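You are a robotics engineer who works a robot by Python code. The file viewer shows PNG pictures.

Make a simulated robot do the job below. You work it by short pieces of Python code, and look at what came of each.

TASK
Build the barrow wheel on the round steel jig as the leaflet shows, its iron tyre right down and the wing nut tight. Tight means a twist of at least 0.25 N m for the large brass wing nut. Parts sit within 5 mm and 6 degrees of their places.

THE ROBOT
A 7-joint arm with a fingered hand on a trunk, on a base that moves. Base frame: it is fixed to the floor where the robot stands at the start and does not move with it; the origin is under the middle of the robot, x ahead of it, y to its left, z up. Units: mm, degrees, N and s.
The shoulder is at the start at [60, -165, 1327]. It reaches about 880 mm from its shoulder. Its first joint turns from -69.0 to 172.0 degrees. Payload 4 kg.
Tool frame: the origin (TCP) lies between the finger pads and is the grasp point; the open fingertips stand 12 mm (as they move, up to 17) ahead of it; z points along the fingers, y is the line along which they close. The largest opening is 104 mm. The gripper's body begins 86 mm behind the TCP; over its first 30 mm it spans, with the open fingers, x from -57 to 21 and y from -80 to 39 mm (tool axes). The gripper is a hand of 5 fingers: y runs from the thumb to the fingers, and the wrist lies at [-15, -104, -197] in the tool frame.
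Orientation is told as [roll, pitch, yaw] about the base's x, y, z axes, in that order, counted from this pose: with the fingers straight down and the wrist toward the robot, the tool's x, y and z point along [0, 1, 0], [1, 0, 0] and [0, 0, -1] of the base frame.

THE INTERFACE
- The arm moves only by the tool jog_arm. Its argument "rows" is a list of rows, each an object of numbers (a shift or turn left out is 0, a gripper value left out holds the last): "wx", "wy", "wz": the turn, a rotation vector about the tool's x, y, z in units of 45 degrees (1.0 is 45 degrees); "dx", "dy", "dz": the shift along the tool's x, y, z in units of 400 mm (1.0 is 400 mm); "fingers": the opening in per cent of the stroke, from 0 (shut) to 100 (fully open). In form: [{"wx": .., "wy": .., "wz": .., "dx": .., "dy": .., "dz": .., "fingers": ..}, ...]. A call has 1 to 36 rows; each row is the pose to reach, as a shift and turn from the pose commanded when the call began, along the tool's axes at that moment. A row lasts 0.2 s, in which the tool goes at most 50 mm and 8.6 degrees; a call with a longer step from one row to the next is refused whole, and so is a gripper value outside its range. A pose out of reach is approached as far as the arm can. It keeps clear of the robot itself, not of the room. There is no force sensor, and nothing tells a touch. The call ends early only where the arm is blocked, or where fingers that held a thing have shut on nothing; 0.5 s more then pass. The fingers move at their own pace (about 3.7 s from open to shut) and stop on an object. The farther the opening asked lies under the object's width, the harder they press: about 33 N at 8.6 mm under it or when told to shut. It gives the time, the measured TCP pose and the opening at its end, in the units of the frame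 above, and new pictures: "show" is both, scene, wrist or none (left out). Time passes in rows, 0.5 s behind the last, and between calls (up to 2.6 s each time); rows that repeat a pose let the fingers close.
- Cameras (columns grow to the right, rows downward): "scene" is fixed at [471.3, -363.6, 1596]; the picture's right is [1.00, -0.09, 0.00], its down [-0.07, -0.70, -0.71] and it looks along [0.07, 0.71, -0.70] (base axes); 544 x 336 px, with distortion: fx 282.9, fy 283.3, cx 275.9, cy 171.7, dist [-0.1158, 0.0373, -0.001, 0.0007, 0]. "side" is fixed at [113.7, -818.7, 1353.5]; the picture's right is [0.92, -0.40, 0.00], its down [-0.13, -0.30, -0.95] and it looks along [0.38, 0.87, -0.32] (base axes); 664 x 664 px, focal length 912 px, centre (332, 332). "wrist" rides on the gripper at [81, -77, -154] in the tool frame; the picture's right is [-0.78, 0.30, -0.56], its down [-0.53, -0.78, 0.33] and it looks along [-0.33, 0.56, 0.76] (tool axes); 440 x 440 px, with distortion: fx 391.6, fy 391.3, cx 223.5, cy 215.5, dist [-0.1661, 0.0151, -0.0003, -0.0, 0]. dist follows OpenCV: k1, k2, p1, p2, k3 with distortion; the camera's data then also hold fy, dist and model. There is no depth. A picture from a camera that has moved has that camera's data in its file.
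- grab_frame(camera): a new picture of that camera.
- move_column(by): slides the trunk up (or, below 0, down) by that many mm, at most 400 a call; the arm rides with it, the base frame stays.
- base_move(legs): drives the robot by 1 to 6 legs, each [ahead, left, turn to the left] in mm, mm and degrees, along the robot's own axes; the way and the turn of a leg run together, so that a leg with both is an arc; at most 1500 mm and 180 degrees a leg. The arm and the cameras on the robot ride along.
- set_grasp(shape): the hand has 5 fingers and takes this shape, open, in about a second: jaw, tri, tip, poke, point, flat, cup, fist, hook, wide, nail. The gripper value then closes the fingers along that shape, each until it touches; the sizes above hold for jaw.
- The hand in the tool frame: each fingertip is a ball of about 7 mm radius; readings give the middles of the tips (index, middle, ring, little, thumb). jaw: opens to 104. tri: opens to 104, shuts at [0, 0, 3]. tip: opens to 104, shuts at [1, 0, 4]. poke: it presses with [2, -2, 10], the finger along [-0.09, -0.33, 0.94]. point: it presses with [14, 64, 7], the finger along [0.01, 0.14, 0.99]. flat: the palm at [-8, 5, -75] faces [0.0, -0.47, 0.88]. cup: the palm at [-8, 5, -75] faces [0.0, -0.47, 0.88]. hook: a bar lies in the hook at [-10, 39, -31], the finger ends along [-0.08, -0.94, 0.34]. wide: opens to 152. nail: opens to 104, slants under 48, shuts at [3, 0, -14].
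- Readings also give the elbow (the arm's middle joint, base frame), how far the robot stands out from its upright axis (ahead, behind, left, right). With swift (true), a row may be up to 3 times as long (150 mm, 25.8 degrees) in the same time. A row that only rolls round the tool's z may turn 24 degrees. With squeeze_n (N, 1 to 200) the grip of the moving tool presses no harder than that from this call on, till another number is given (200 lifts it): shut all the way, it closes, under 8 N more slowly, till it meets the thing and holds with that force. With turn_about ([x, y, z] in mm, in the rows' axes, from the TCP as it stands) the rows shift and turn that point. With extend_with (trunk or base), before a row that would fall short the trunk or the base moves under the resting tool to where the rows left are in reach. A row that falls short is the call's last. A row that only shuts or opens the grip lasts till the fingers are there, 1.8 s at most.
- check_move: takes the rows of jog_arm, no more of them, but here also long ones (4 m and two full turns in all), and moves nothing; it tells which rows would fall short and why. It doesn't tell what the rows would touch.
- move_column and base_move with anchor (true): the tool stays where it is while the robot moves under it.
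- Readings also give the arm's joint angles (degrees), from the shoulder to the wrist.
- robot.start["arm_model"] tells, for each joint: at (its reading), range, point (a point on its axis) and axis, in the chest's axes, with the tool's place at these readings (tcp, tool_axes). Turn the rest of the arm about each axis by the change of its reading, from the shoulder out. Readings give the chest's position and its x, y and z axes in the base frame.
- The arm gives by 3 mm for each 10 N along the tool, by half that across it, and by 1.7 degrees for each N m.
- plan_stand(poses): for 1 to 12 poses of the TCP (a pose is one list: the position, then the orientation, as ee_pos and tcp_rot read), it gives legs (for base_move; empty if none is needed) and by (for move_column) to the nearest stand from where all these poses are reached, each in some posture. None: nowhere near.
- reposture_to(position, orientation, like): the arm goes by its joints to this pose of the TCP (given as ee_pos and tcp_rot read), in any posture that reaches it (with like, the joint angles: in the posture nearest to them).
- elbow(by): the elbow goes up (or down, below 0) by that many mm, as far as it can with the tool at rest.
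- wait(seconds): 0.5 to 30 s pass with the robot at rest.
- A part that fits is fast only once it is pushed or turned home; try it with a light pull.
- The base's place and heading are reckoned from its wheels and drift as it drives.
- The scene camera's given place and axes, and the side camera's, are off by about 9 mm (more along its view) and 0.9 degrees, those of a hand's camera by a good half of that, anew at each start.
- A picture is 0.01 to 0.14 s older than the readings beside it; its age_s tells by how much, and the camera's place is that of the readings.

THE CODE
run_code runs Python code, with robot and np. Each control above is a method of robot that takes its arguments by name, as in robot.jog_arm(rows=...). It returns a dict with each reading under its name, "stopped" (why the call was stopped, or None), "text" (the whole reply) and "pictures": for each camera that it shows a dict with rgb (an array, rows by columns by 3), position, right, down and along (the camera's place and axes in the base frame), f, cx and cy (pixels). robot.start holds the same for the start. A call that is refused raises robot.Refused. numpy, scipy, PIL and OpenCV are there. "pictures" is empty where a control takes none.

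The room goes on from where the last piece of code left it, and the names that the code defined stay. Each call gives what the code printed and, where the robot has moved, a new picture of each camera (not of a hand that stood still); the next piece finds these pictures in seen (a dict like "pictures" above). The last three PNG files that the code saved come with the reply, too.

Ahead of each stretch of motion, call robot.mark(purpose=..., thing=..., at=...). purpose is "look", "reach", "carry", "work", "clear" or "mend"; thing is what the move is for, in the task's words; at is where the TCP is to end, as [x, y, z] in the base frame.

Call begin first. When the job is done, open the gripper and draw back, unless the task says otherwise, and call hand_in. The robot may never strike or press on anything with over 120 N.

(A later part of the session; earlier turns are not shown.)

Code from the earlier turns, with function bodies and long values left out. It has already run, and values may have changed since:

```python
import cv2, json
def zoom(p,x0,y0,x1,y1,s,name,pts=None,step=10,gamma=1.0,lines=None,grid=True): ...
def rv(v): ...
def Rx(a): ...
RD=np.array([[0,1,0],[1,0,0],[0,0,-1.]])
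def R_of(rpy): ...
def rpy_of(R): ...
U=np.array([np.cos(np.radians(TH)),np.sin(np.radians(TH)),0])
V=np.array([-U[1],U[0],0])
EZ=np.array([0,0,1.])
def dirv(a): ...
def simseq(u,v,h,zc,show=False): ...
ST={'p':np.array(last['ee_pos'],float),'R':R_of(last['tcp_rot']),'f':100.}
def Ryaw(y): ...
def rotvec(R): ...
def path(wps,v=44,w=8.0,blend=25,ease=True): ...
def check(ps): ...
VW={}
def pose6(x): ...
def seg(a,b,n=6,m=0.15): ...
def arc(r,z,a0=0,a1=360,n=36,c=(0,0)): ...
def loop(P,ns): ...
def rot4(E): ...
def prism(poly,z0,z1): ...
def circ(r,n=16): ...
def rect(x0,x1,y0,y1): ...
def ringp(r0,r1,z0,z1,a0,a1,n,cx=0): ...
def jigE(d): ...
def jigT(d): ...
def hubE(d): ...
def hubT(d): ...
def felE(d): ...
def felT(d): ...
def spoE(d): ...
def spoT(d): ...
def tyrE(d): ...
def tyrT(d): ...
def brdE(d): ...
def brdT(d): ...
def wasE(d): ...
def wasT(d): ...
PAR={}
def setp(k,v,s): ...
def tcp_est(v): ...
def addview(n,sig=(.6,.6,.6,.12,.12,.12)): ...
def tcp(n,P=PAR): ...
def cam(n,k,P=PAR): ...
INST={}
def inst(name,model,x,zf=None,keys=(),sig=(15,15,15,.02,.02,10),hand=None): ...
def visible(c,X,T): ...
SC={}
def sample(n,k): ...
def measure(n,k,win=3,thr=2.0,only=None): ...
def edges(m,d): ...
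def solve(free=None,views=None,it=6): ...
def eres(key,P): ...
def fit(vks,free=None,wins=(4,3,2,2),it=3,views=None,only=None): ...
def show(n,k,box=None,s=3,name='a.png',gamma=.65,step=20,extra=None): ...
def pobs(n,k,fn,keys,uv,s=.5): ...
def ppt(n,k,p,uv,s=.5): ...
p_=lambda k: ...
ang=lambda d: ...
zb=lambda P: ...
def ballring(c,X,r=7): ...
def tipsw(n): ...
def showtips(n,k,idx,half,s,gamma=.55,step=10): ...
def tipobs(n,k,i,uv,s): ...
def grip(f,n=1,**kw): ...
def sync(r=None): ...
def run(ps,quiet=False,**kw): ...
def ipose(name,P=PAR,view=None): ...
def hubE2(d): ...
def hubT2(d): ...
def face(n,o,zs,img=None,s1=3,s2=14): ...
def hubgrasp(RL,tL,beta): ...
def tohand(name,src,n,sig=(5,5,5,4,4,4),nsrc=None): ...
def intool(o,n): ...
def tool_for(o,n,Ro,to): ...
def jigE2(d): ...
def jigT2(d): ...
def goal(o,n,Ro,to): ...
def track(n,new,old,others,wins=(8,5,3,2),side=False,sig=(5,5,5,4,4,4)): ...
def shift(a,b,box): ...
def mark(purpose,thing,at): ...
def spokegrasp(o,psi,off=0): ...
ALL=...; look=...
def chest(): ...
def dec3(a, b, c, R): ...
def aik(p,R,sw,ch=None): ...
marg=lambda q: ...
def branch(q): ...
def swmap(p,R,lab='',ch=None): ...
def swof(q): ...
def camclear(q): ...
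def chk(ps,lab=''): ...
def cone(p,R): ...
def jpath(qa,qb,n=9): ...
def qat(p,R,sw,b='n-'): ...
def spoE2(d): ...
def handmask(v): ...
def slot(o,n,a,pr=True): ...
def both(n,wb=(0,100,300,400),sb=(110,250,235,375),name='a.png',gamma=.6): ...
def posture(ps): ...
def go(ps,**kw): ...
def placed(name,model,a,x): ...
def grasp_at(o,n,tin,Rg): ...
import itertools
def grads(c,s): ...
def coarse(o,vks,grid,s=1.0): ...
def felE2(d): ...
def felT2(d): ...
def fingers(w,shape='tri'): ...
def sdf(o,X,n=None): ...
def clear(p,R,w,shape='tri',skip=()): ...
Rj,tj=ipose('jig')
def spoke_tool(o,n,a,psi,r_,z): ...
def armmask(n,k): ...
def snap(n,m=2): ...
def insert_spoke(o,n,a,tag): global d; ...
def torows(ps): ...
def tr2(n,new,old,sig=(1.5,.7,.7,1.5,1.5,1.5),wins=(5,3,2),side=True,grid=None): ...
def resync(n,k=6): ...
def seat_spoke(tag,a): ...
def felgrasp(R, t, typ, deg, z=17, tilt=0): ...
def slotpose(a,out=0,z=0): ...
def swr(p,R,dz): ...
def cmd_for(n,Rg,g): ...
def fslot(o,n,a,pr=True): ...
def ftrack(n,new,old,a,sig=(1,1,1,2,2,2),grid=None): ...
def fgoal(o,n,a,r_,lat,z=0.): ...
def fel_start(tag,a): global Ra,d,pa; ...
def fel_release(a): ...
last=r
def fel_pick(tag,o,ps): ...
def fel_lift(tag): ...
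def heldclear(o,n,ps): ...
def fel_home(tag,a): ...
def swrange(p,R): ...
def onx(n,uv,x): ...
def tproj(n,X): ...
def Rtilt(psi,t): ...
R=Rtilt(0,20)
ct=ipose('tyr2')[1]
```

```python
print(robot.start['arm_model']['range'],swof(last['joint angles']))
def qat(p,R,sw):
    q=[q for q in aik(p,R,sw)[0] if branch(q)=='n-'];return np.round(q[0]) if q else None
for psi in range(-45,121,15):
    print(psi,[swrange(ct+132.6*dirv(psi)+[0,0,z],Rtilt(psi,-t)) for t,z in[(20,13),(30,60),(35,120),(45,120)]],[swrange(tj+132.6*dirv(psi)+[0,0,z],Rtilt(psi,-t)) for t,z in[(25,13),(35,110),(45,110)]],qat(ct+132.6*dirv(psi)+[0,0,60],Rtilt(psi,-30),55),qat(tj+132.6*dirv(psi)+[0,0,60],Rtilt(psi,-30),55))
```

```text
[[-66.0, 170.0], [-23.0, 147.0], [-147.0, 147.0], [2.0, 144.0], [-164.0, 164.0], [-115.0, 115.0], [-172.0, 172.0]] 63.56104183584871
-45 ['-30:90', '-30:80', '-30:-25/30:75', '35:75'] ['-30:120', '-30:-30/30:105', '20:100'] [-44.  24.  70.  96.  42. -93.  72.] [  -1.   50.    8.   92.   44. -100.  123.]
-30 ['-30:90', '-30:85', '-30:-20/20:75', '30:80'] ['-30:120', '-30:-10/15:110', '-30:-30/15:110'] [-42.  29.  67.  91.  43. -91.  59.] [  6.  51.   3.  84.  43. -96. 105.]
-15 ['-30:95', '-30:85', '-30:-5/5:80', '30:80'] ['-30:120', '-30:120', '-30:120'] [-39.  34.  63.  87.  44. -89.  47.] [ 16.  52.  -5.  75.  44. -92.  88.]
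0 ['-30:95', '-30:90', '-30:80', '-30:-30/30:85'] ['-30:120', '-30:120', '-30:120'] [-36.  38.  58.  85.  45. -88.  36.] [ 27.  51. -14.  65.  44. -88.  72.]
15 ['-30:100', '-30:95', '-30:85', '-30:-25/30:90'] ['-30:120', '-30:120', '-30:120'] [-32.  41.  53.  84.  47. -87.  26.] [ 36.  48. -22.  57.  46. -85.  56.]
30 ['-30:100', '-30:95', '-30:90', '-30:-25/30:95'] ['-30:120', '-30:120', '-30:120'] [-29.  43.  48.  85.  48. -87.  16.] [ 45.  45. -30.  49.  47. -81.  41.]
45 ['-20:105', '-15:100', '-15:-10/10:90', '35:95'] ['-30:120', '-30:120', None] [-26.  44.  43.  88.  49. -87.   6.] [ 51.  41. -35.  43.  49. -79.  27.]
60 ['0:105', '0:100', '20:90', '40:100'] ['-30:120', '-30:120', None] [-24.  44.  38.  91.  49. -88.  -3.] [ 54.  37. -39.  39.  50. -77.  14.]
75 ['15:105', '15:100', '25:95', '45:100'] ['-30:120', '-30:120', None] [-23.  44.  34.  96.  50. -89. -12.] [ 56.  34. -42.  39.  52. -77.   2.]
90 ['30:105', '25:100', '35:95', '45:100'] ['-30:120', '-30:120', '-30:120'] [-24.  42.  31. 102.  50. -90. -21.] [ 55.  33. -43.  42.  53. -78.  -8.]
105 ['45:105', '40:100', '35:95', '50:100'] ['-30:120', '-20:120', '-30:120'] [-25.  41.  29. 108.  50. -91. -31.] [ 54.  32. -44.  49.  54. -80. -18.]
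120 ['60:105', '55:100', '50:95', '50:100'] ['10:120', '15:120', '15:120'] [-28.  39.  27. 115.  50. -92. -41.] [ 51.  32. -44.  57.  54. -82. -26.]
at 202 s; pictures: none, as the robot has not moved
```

```python
PSI=85;TT=30
def tyrgrasp(c,psi=PSI,t=TT,zf=6.):
    R=Rtilt(psi,-t);f=R@[0,10,4];th=R@[0,-11,3];d=dirv(psi)
    mid=((f@d-7)+(th@d+8))/2
    return R,c+(132.5-mid)*d+[0,0,zf-f[2]]
Rg,g=tyrgrasp(ct);print(g,rpy_of(Rg),clear(g,Rg,26))
ps=path([(ST['p']+[0,0,48],ST['R'],39,22),(g+[0,0,62],Rg,26),(g+[0,0,42],Rg,26,18)],blend=[18,18])
print([clear(p,R,f) for p,R,f in ps[:5]])
if posture(ps) and chk(ps):
    fel_release(-90);mark('reach','iron tyre',g);r=run(ps)
    look('t1');show('t1','W',(0,0,440,440),2,'a.png');show('t1','S',(40,270,380,450),3,'b.png')
    for a in (0,90,180,270): fslot('G%d'%a,'t1',a)
```

```text
[526.29 499.84 829.39] [-0. 30. 85.] {'tyr2': 6.7}
[{'S270': 5.0}, {}, {}, {}, {}]
sw now 64 ['-5:120', '-5:115', '0:105', '5:100', '15:100', '20:100', '20:100', '20:100'] 20:100
 8 every row is in reach
t 203.9 pos [410.2, 612.9, 842.0] rot [-3.2, -1.7, 84.9] w 41.6 | err [-1.89  0.13  2.48] [-0.07  0.16  0.12] q [-30.6, 42.1, 11.4, 120.5, 30.7, -52.1, 12.5] elb [413.2, 183.1, 1056.2] ["joints allow a turn about the tool's z of: [140.0, -210.0]"] None
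t 205.9 pos [526.1, 501.2, 871.3] rot [0.0, 30.3, 84.9] w 24.6 | err [-0.19  1.36 -0.09] [-0.3   0.03 -0.1 ] q [-40.6, 61.6, 27.8, 106.9, 64.5, -74.9, -0.1] elb [491.8, 195.7, 1152.6] ["joints allow a turn about the tool's z of: [90.0, -170.0]"] None
 tips [[8.3, 20.0, 3.6], [-8.1, 20.0, 4.0], [-24.9, -6.3, -55.4], [-36.0, -7.8, -61.2], [-0.1, -21.3, 3.8]]
view [-0.77  0.25 -0.71 -0.06 -0.11  0.03] tcp-cmd [-1.58  0.78  0.24] M [-3.2   1.34  4.3  -0.61  0.47 -0.01]
mortise [100.42   0.08  14.31] rot [ 0.11 -0.52 -0.65] tenon tip [119.85  -0.63  14.11]
mortise [99.7   0.95 14.32] rot [ 0.21 -0.25  0.18] tenon tip [119.06  -0.87  13.39]
mortise [100.37   0.19  14.35] rot [-0.   -0.22 -0.04] tenon tip [120.31   1.82  15.01]
mortise [100.85   0.56  14.17] rot [-0.11 -0.02 -0.43] tenon tip [120.28   0.71  13.91]
at 206 s; pictures: scene, wrist, side, a.png, b.png
```

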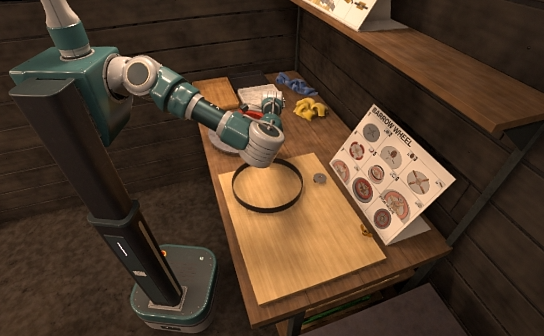

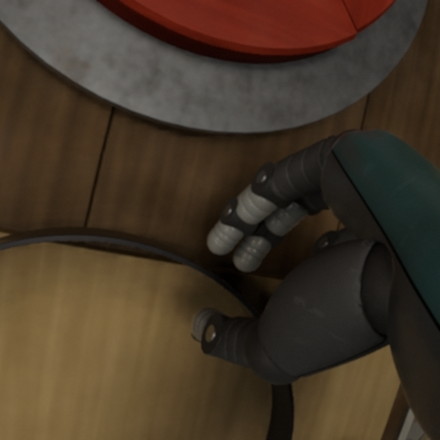

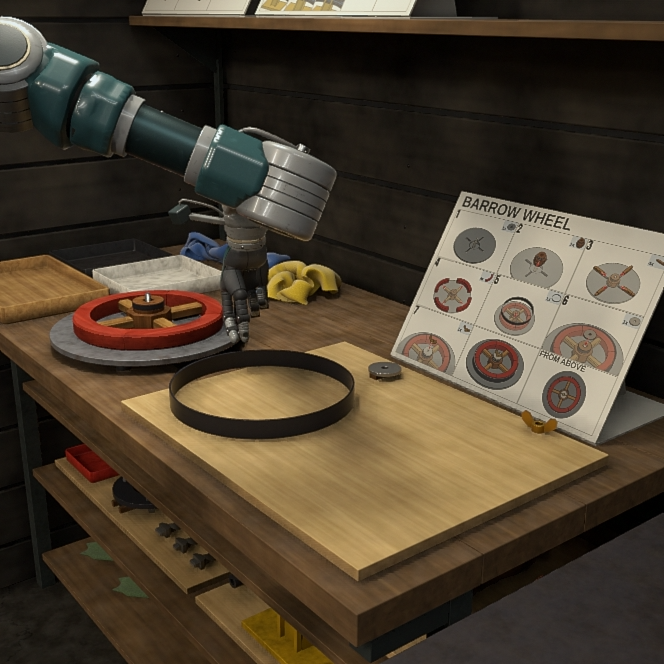

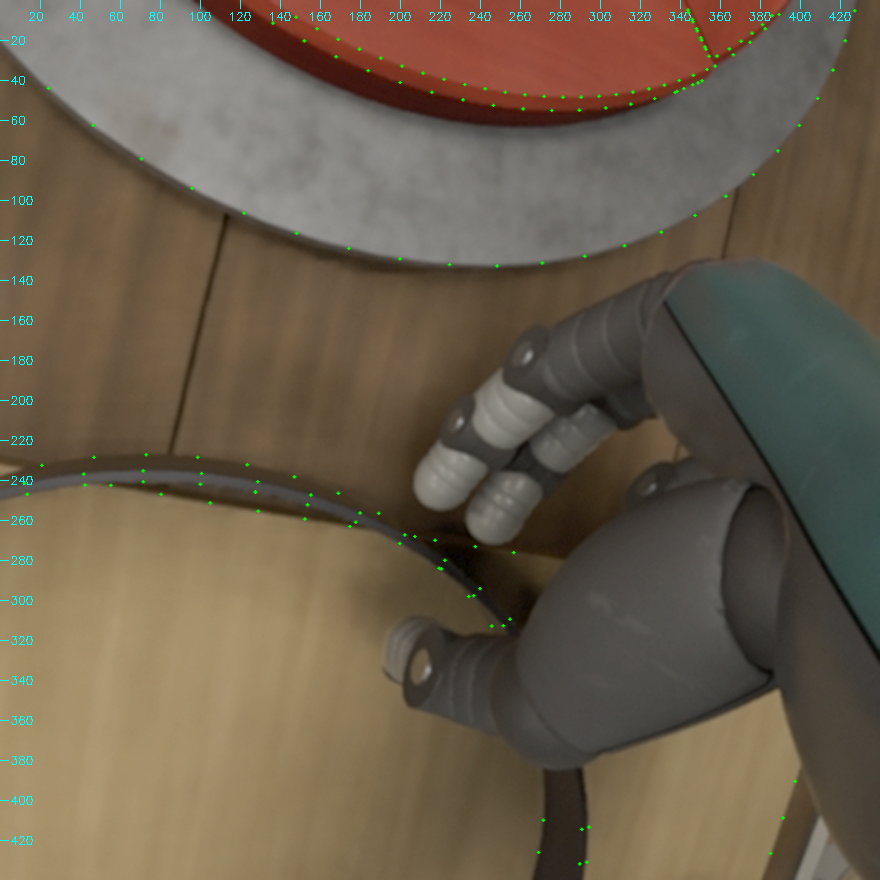

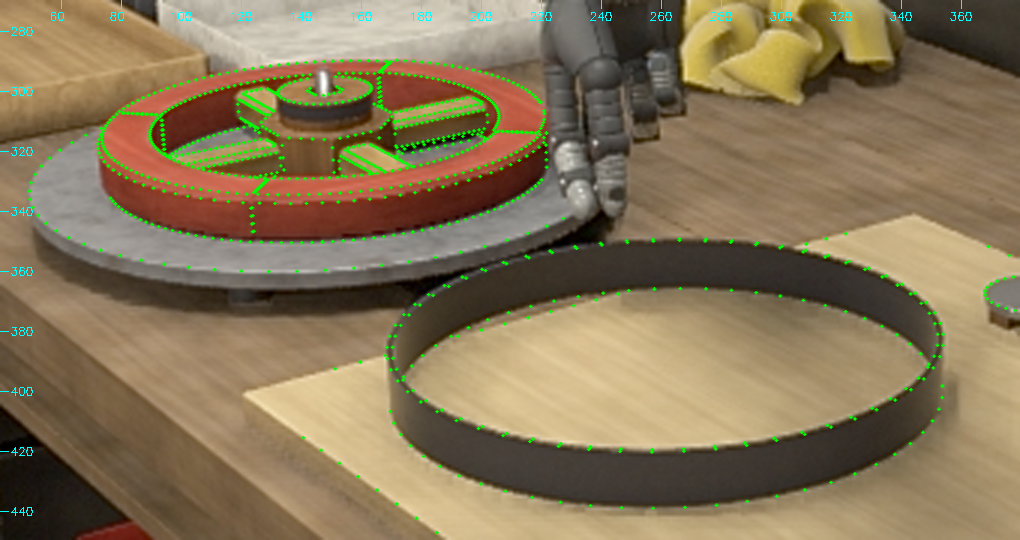

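```python
zoom(VW['t1']['W'],0,210,300,440,4,'a.png',gamma=.6)
zoom(VW['t1']['S'],60,235,260,335,5,'b.png')
zoom(VW['f4g']['W'],260,0,440,140,5,'c.png')
print(PAR['tyr'],ipose('tyr2')[1],PAR['fel'])
```

```text
[131.13 133.8   27.28] [514.48 366.04 814.9 ] [101.41 130.54  27.68  44.6    2.49   4.18]
at 206 s; pictures: a.png, b.png, c.png
```

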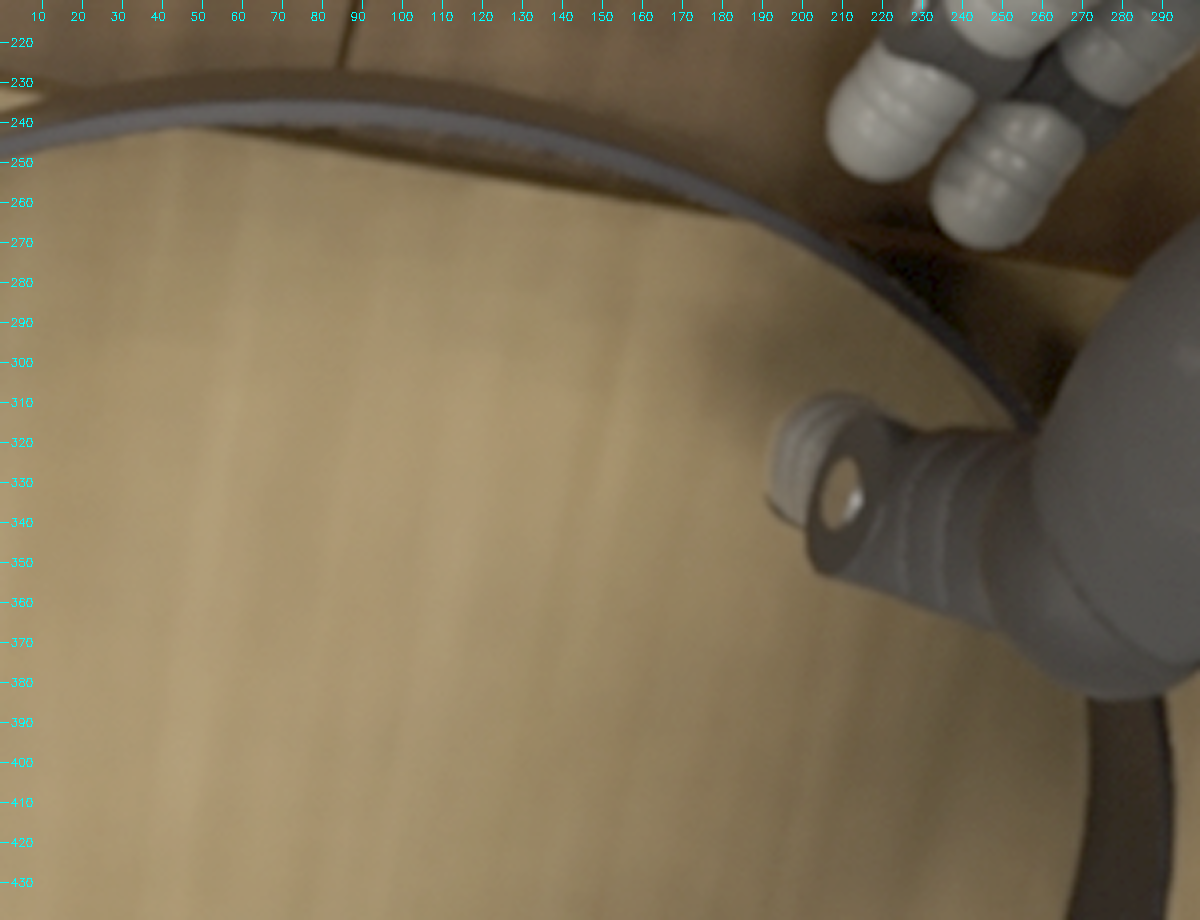

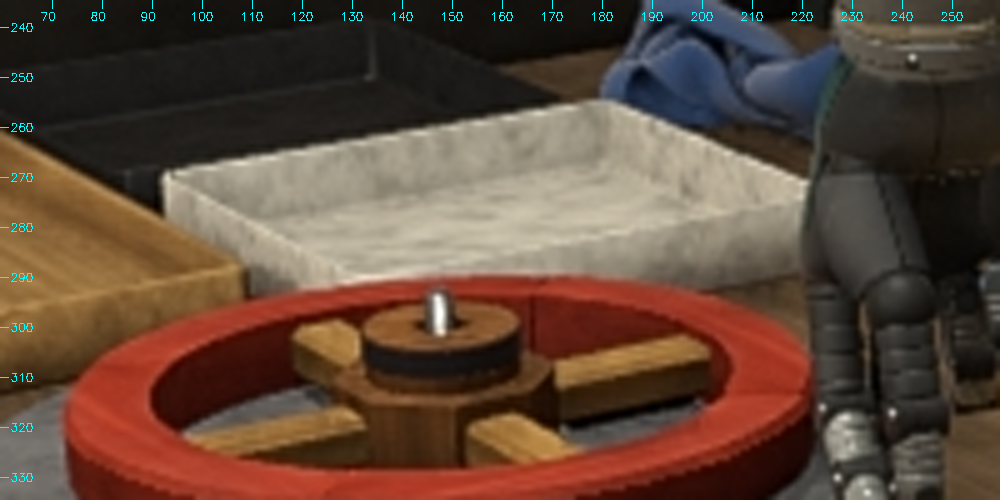

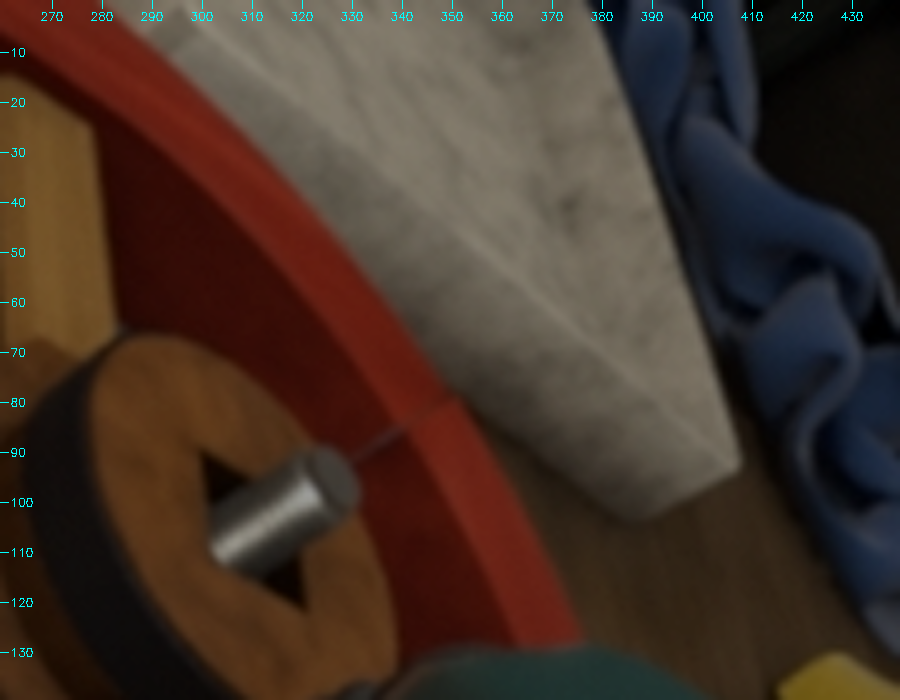

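```python
c=cam('t1','W');E=[c.onz(uv,815) for uv in[(45,241.5),(185,264),(280,279)]];print([(e@U,e@V) for e in E],ct@U,ct@V)
c=cam('f4g','W');b=c.onz((388,104),803);b2=c.onz((362,88),803);print(b,b2,(b-tj)@V,(b2-tj)@V,[c.proj(b+[0,0,h]) for h in(30,40,50)])
ct=ipose('tyr2')[1]
for psi in (85,90,95,100):
    Rg,g=tyrgrasp(ct,psi);print(psi,[((g+Rg@x)@V,(g+Rg@x)[2]) for x in np.array([[8,10,4],[-8,10,4],[-8,20,4],[0,-11,3]])])
```

```text
[(np.float64(551.0056671679915), np.float64(340.30941395924077)), (np.float64(631.8302361982566), np.float64(342.5451913080773)), (np.float64(698.1545250867739), np.float64(343.6005505466385))] 591.830023214432 220.50029654292933
[635.85 977.15 803.  ] [576.07 951.46 803.  ] 190.10754246955582 180.76529561269928 [array([407.3 ,  93.17]), array([413.94,  89.45]), array([420.68,  85.69])]
85 [(np.float64(355.4990115350984), np.float64(820.895045821135)), (np.float64(350.0266892418877), np.float64(820.895045821135)), (np.float64(358.1646660553815), np.float64(815.895045821135)), (np.float64(336.1429453905491), np.float64(832.2610712249194))]
90 [(np.float64(358.528173109433), np.float64(820.895045821135)), (np.float64(354.3870683877927), np.float64(820.895045821135)), (np.float64(362.75223142517075), np.float64(815.895045821135)), (np.float64(339.3737412832634), np.float64(832.2610712249194))]
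95 [(np.float64(360.5061984119757), np.float64(820.895045821135)), (np.float64(357.72782756930485), np.float64(820.895045821135)), (np.float64(366.2565128888292), np.float64(815.895045821135)), (np.float64(341.699177696145), np.float64(832.2610712249194))]
100 [(np.float64(361.4180334758095), np.float64(820.895045821135)), (np.float64(360.023541591847), np.float64(820.895045821135)), (np.float64(368.6508407484752), np.float64(815.895045821135)), (np.float64(343.10155665395484), np.float64(832.2610712249194))]
at 206 s; pictures: none, as the robot has not moved
```

```python
Rg,g=cmd_for('t1',*tyrgrasp(ct,86));print(g)
r=run(path([(g,Rg,26,16)])+[(g,Rg,0)],squeeze_n=200);ALL.remove('tyr2')
tr2('t2','tyH','tyr2',sig=(2,2,3,3,2,.01))
R_,t_=ipose('tyH',PAR,'t2');print(t_,R_[:,2])
show('t2','W',(0,0,440,440),2,'a.png');show('t2','S',(140,280,380,450),4,'b.png')
```

```text
[525.11 499.28 829.17]
t 208.6 pos [524.5, 501.1, 829.5] rot [0.2, 28.7, 85.9] w 1.3 | err [-0.61  1.82  0.33] [ 0.97 -0.   -0.23] q [-37.8, 59.7, 20.7, 103.2, 61.7, -68.3, -2.4] elb [483.5, 197.5, 1139.3] ["joints allow a turn about the tool's z of: [90.0, -170.0]"] None
 tips [[8.8, 6.1, 4.0], [-7.6, 8.7, 3.8], [-23.9, -6.6, -61.1], [-36.2, -7.6, -66.7], [0.1, -7.0, 1.9]]
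in tool [  -1.22 -111.77   74.32] turned [-1.01  1.1  -0.  ] sd [0.25 0.21 0.3  0.15 0.12 0.01] view [-0.25 -0.63 -0.36 -0.12 -0.11  0.16] tcp-cmd [-1.35  0.51  0.05]
[515.7  366.29 817.79] [-0.02  0.02  1.  ]
at 209 s; pictures: scene, wrist, side, a.png, b.png
```

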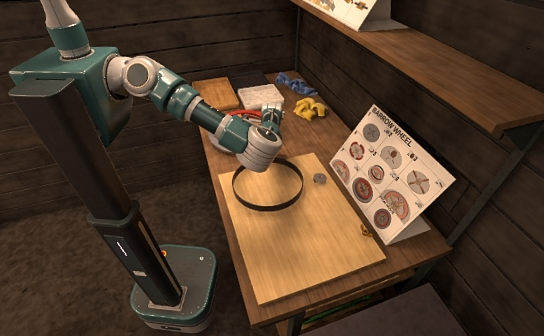

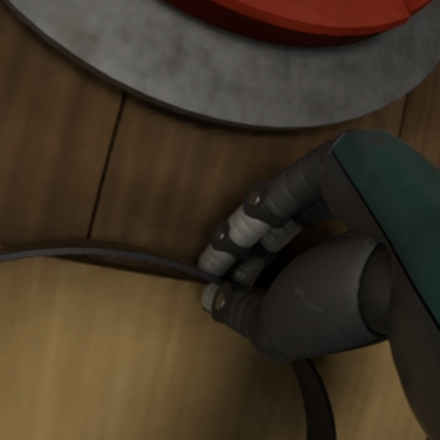

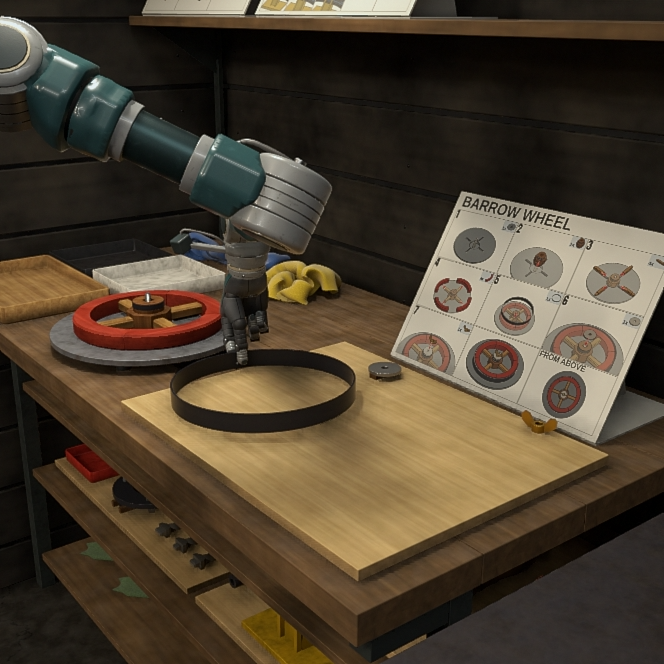

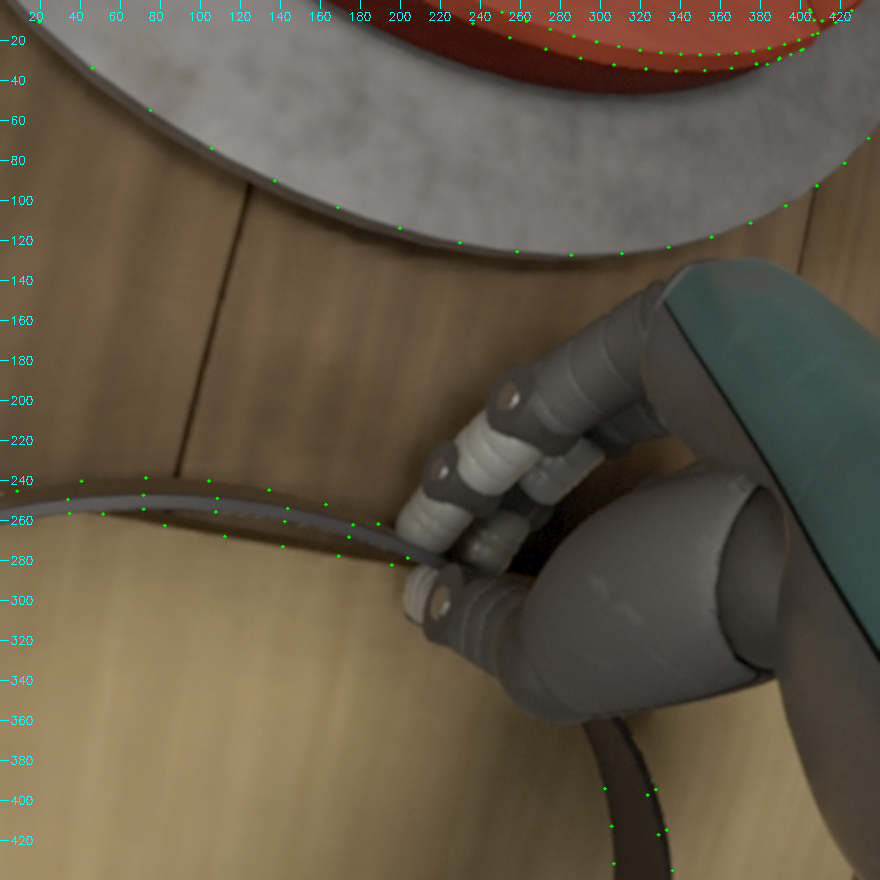

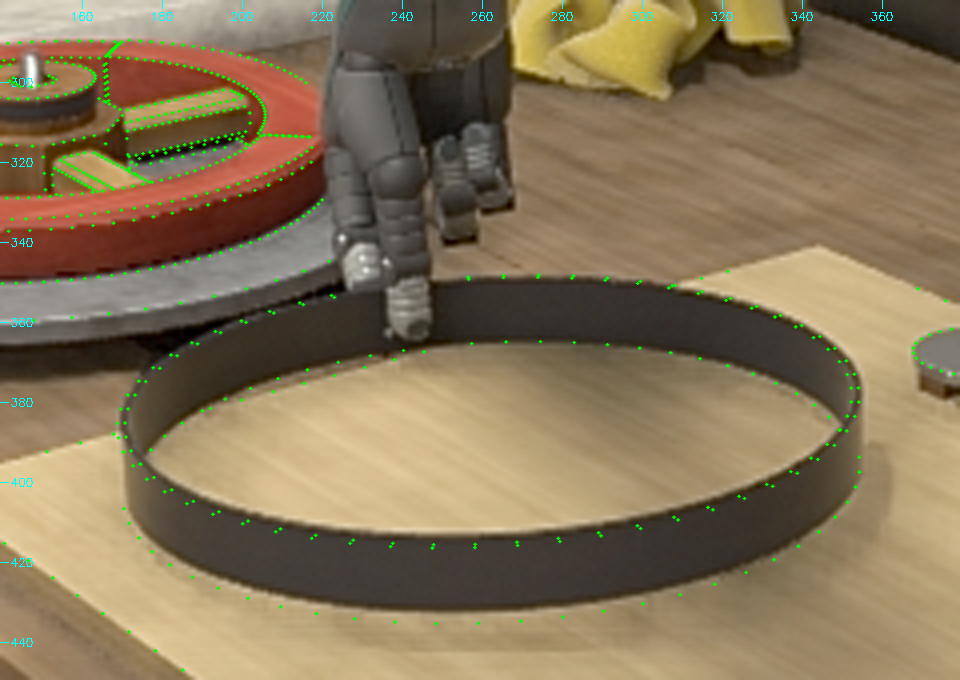

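```python
def tyfit(n,o,tilts=np.arange(-4,4.1,.4),rolls=np.arange(-2,2.1,1.),yaws=np.arange(-1.5,1.6,.75),views='WS'):
    D=[]
    for k in views:
        c,S=sample(n,k);i,uv,nn=S[o]
        if len(i): D.append((c,edges('tyr',PAR['tyr'])[i,:3],nn,grads(c,1.)))
    R,t=ipose(o,PAR,n);Rt,pt=tcp(n);ex=Rt[:,0];ey=np.cross(EZ,ex);best=(-1,)
    for a,b,y in itertools.product(tilts,rolls,yaws):
        Q=rv(a*ex+b*ey+y*EZ);sc=0
        for c,E,nn,(gx,gy) in D:
            uv=c.proj((E@R.T+t-pt)@Q.T+pt).astype(np.float32)[None]
            sc+=np.sqrt(np.linalg.norm(cv2.remap(gx,uv[...,0],uv[...,1],1)[0]*nn[:,:1]+cv2.remap(gy,uv[...,0],uv[...,1],1)[0]*nn[:,1:],axis=1)).sum()
        if sc>best[0]: best=(sc,Q,(a,b,y))
    Q=best[1];Rh=Rt@RD.T
    inst(o,'tyr',[*(Rh.T@(Q@(t-pt))),0,0,0],sig=(3,3,3,2,2,.01),hand=True);INST[o]['R0']=Rh.T@Q@R
    fr=['o_'+o,'v_'+n];sd=fit([(n,k) for k in views],free=fr,wins=(3,2,1.5),only=[o])
    R,t=ipose(o,PAR,n);print('coarse',np.array(best[2]),'centre',t,'lean deg',np.degrees(R[:2,2]),'in tool',intool(o,n)[1],'sd',sd['o_'+o],'view',PAR['v_'+n],'tcp-cmd',tcp(n)[1]-VW[n]['cp'])
    T=(np.array(VW[n]['r']['fingertips'])[[0,1,4]]@tcp(n)[0].T+tcp(n)[1]-t)@R;print('tips r',np.linalg.norm(T[:,:2],axis=1),'h',T[:,2],'tcp in tyre',(tcp(n)[1]-t)@R)
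def tytrack(n,new,old,**kw):
    snap(n);tohand(new,old,n,(1,1,1,1,1,.01))
    for k in 'SCW': SC[n,k]=[new]+list(ALL)
    fit([(n,'W')],free=['v_'+n],wins=(5,3,2),only=list(ALL));tyfit(n,new,**kw)
tyfit('t2','tyH');show('t2','S',(140,280,380,450),4,'b.png')
```

```text
coarse [0.8 0.  0. ] centre [516.55 366.34 819.45] lean deg [-0.48  2.05] in tool [  -1.49 -112.61   72.92] sd [0.26 0.22 0.31 0.14 0.12 0.01] view [ 0.13 -0.48 -0.31 -0.11 -0.12  0.26] tcp-cmd [-0.97  0.66  0.1 ]
tips r [137.41 139.58 126.28] h [ 8.3   7.15 15.98] tcp in tyre [  8.97 133.08  14.53]
at 209 s; pictures: b.png
```

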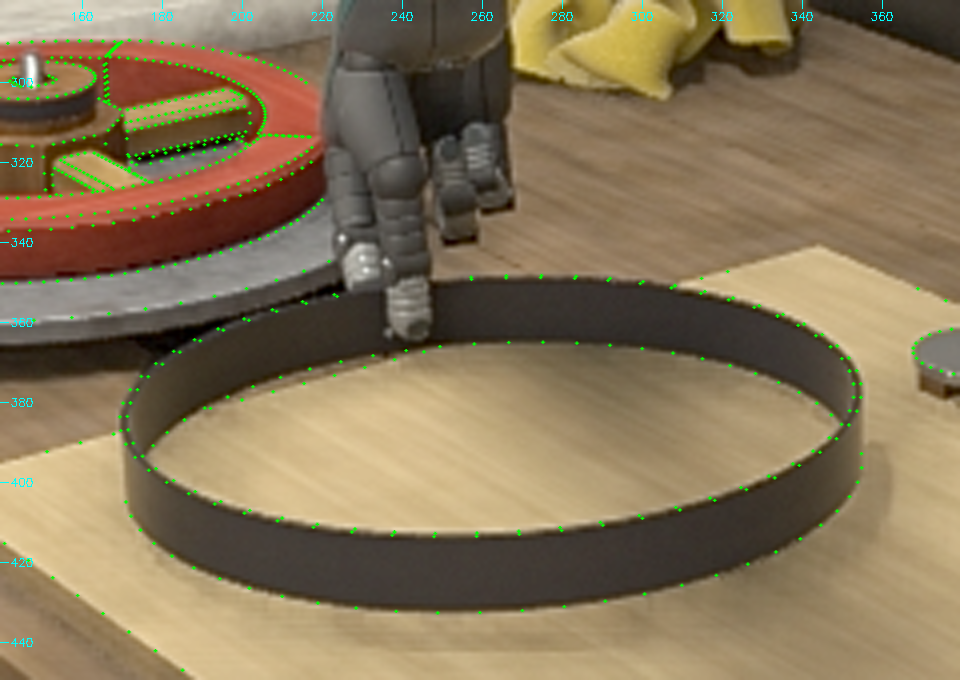

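```python
mark('carry','iron tyre',tyrgrasp(tj,86)[1])
r=run(path([(ST['p']+[0,0,25],ST['R'],0,9)]))
tytrack('t3','tyH2','tyH',tilts=np.arange(-6,6.1,.4))
show('t3','S',(140,270,380,450),4,'b.png')
```

```text
t 209.9 pos [523.8, 501.2, 856.0] rot [0.3, 29.1, 86.1] w 1.8 | err [-1.31  1.92  1.83] [ 0.57  0.12 -0.08] q [-40.0, 60.4, 25.7, 105.9, 63.5, -71.9, -1.8] elb [485.4, 193.7, 1144.3] ["joints allow a turn about the tool's z of: [160.0, -170.0]"] None
 tips [[7.4, 5.9, 3.8], [-8.8, 8.6, 3.2], [-25.1, -3.9, -66.0], [-36.0, -6.1, -69.9], [0.1, -7.0, 1.9]]
coarse [-0.4  1.   0. ] centre [516.51 366.66 845.13] lean deg [-1.25  2.11] in tool [  -1.91 -111.91   73.53] sd [0.24 0.21 0.29 0.12 0.1  0.01] view [ 0.55 -0.52 -0.5  -0.06 -0.06  0.06] tcp-cmd [-1.07  0.74  0.76]
tips r [136.95 139.5  126.04] h [ 8.67  7.53 16.03] tcp in tyre [  8.71 132.85  14.53]
at 210 s; pictures: scene, wrist, side, b.png
```

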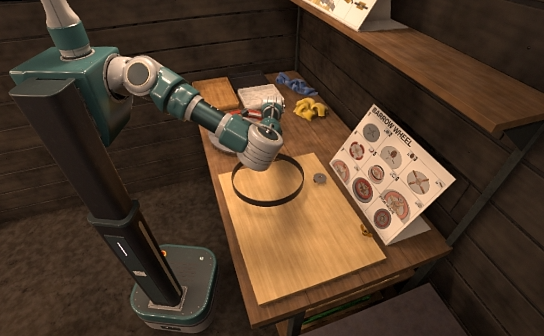

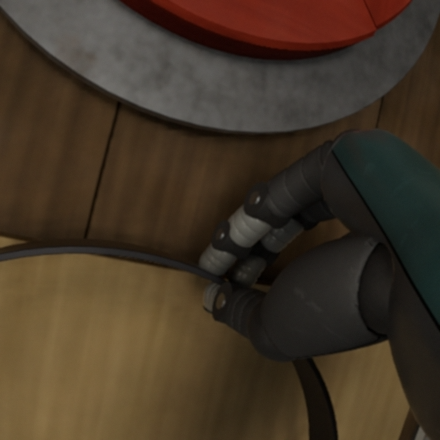

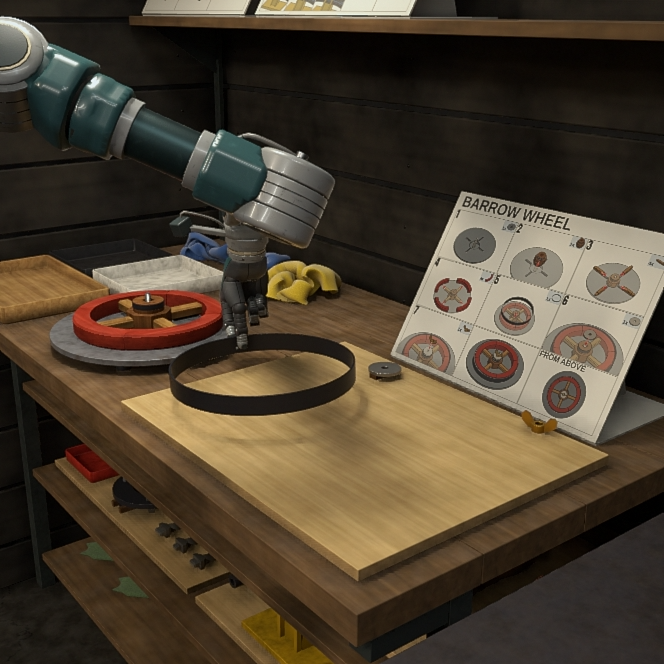

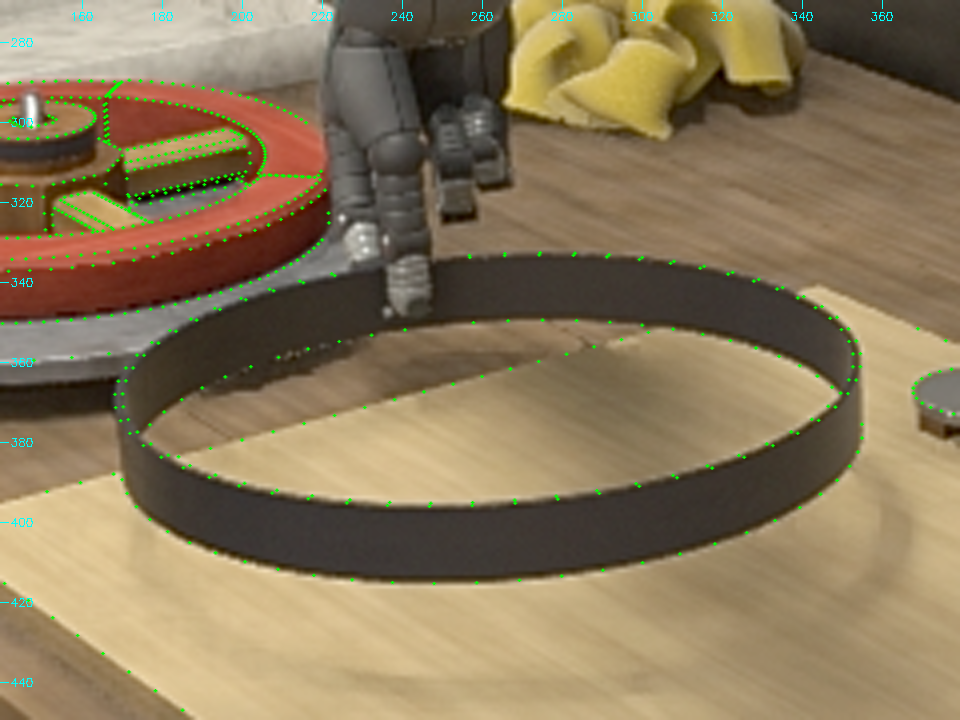

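```python
def tygoal(o,n,c,lean=(0,0)):
    R,t=ipose(o,PAR,n);z=np.array([*np.radians(lean),1]);z/=np.linalg.norm(z)
    D=rv(np.degrees(np.cross(R[:,2],z)));return goal(o,n,D@R,c)
ph,Rt=tygoal('tyH2','t3',tj+[0,0,39]);print(ph,rpy_of(Rt))
p0=ST['p'];ps=path([(np.array([*(p0+.22*(ph-p0))[:2],930]),Rt,0,26),(np.array([ph[0],ph[1],930]),Rt,0,34),(ph,Rt,0,14)],blend=[40,30])
print(len(ps),heldclear('tyH2','t3',ps))
r=go(ps)
tytrack('t4','tyH3','tyH2')
print(ipose('tyH3',PAR,'t4')[1]-tj)
show('t4','W',(0,0,440,440),2,'a.png');show('t4','S',(40,240,280,380),4,'b.png')
```

```text
[431.9  855.49 878.  ] [ 1.7  27.64 86.85]
17 {'S0': 22.8, 'S180': 21.2, 'S90': 21.8, 'S270': 24.1, 'G0': 10.1, 'G90': 9.8, 'G180': 10.5, 'G270': 12.3}
sw now 83 ['20:105', '20:105', '15:100', '10:100', '5:100', '5:110', '0:115', '-5:120', '-10:120', '-20:120', '-25:120', '-30:120', '-30:120', '-30:120', '-30:120', '-30:120', '-30:120'] -30:120
 17 every row is in reach
t 214.4 pos [431.3, 856.1, 878.8] rot [2.1, 27.8, 86.8] w 1.8 | err [-0.6   0.61  0.8 ] [-0.14  0.37 -0.24] q [50.4, 32.4, -32.9, 52.6, 46.7, -83.0, -1.4] elb [400.3, 533.8, 1104.9] ["joints allow a turn about the tool's z of: [80.0, -30.0]"] None
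 tips [[7.4, 5.9, 3.8], [-8.8, 8.6, 3.2], [-25.1, -3.9, -66.0], [-36.0, -6.1, -69.9], [0.1, -7.0, 1.9]]
coarse [0.4 0.  0. ] centre [423.3  721.68 867.04] lean deg [0.26 1.07] in tool [  -1.34 -112.91   72.55] sd [0.2  0.2  0.24 0.13 0.11 0.01] view [ 1.48 -0.97 -0.19  0.06  0.16 -0.26] tcp-cmd [ 0.74 -0.4   0.52]
tips r [137.31 139.94 126.38] h [ 8.2   7.01 15.47] tcp in tyre [  9.63 133.14  14.01]
[ 0.26 -1.63 41.82]
at 214 s; pictures: scene, wrist, side, a.png, b.png
```

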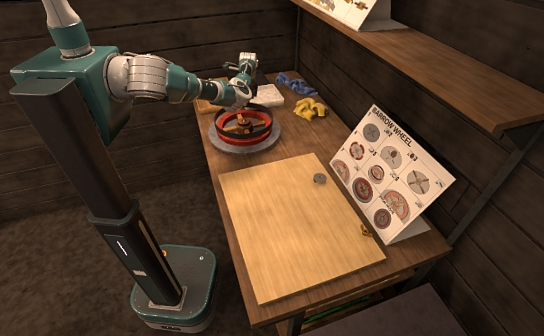

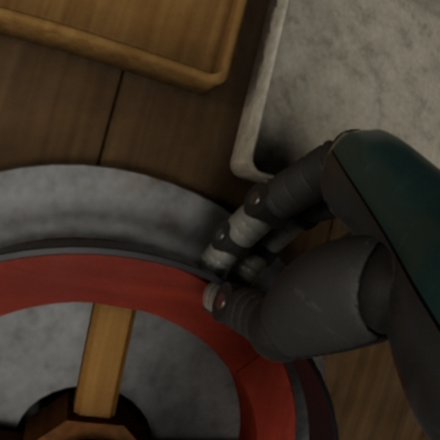

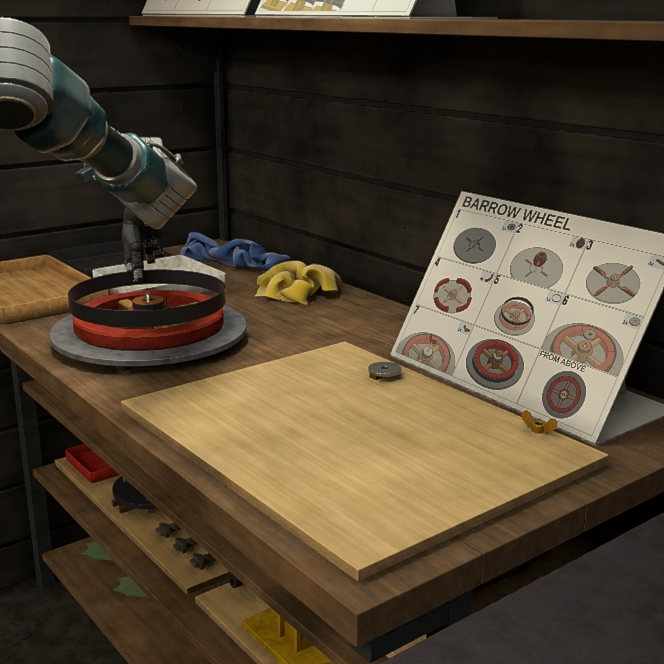

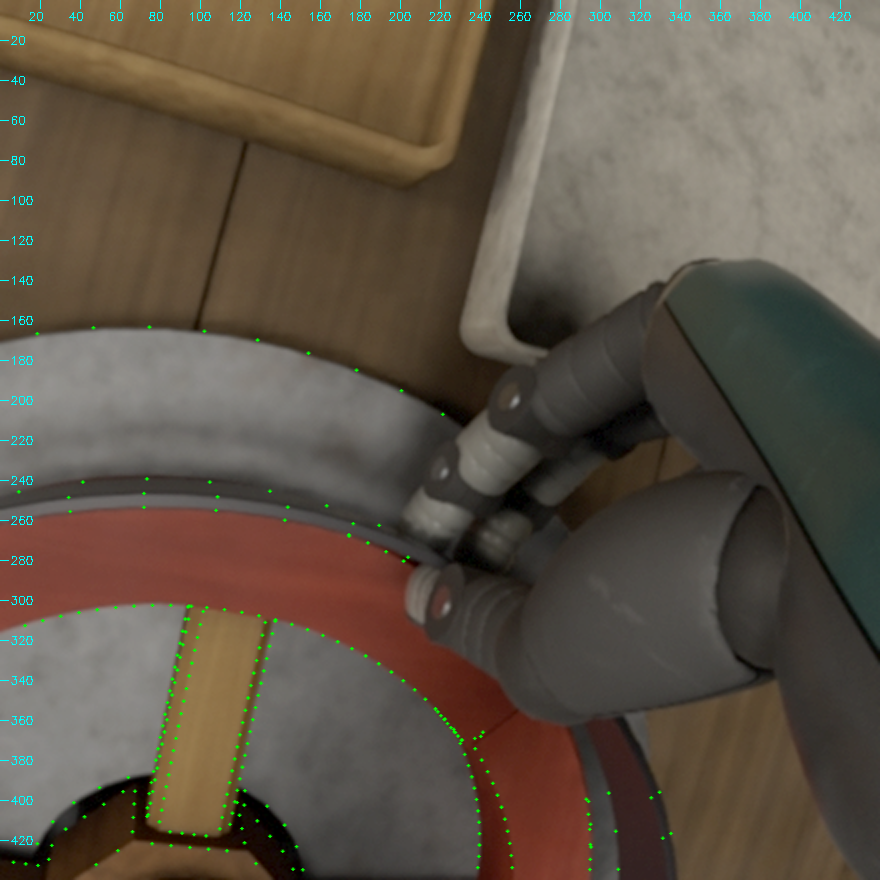

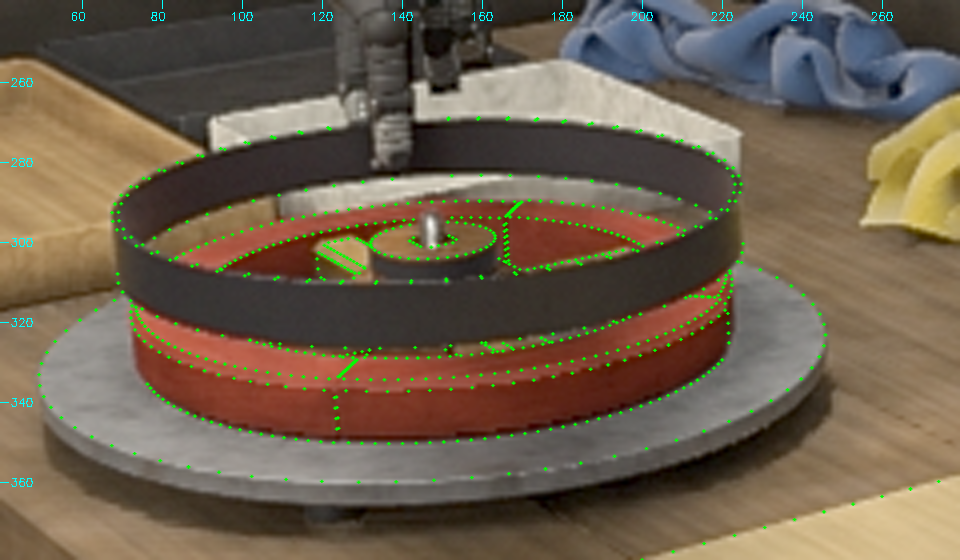

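```python
def rim():
    X=[]
    for a in (0,90,180,270):
        R,t=ipose('G%d'%a);E=edges('fel',PAR['fel'])[:,:3]@R.T+t;rr=np.linalg.norm((E-tj)[:,:2],axis=1);X.append(E[(rr>125)&(E[:,2]>tj[2]+20)&(E[:,2]<tj[2]+25.8)])
    X=np.vstack(X);s=np.linalg.lstsq(np.c_[2*X[:,:2],np.ones(len(X))],(X[:,:2]**2).sum(1),rcond=None)[0];rr=np.linalg.norm(X[:,:2]-s[:2],axis=1);print('rim centre',s[:2]-tj[:2],rr.min(),rr.mean(),rr.max());return np.r_[s[:2],tj[2]]
cw=rim();print(ipose('jig')[1]-tj,ipose('hubJ')[1]-tj)
pa,Ra=tygoal('tyH3','t4',cw+[0,0,24.5],(0,-.5));print(pa,rpy_of(Ra))
r=run(path([(pa+[0,0,7],Ra,0,6),(pa,Ra,0,3.5)],blend=2))
tytrack('t5','tyH4','tyH3',tilts=np.arange(-2,2.1,.25))
print(ipose('tyH4',PAR,'t5')[1]-cw)
show('t5','W',(0,0,440,440),2,'a.png');show('t5','S',(40,240,280,380),4,'b.png')
```

```text
rim centre [ 0.18 -0.34] 128.61964287612395 129.55162000121464 130.85130926721743
[-0.11 -0.66  0.2 ] [ 0.04 -0.69 14.13]
[431.76 856.42 864.38] [ 1.5  26.05 86.76]
t 215.8 pos [432.3, 856.5, 867.9] rot [1.7, 26.4, 86.7] w 1.7 | err [0.54 0.08 3.52] [-0.34  0.2  -0.15] q [48.8, 32.5, -32.6, 53.0, 46.4, -80.4, -1.4] elb [403.6, 530.0, 1101.8] ["joints allow a turn about the tool's z of: [80.0, -30.0]"] None
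 tips [[7.4, 5.9, 3.8], [-8.8, 8.6, 3.2], [-25.1, -3.9, -66.0], [-36.0, -6.1, -69.9], [0.1, -7.0, 1.9]]
coarse [0. 0. 0.] centre [424.54 722.46 851.44] lean deg [ 0.2  -0.33] in tool [  -2.1  -112.69   72.83] sd [0.2  0.2  0.24 0.14 0.11 0.01] view [ 1.42 -0.08 -0.5   0.11  0.12 -0.33] tcp-cmd [ 1.21 -0.9   2.31]
tips r [137.27 139.81 126.3 ] h [ 8.67  7.59 15.98] tcp in tyre [  8.31 133.15  14.53]
[ 1.32 -0.52 26.21]
at 216 s; pictures: scene, wrist, side, a.png, b.png
```

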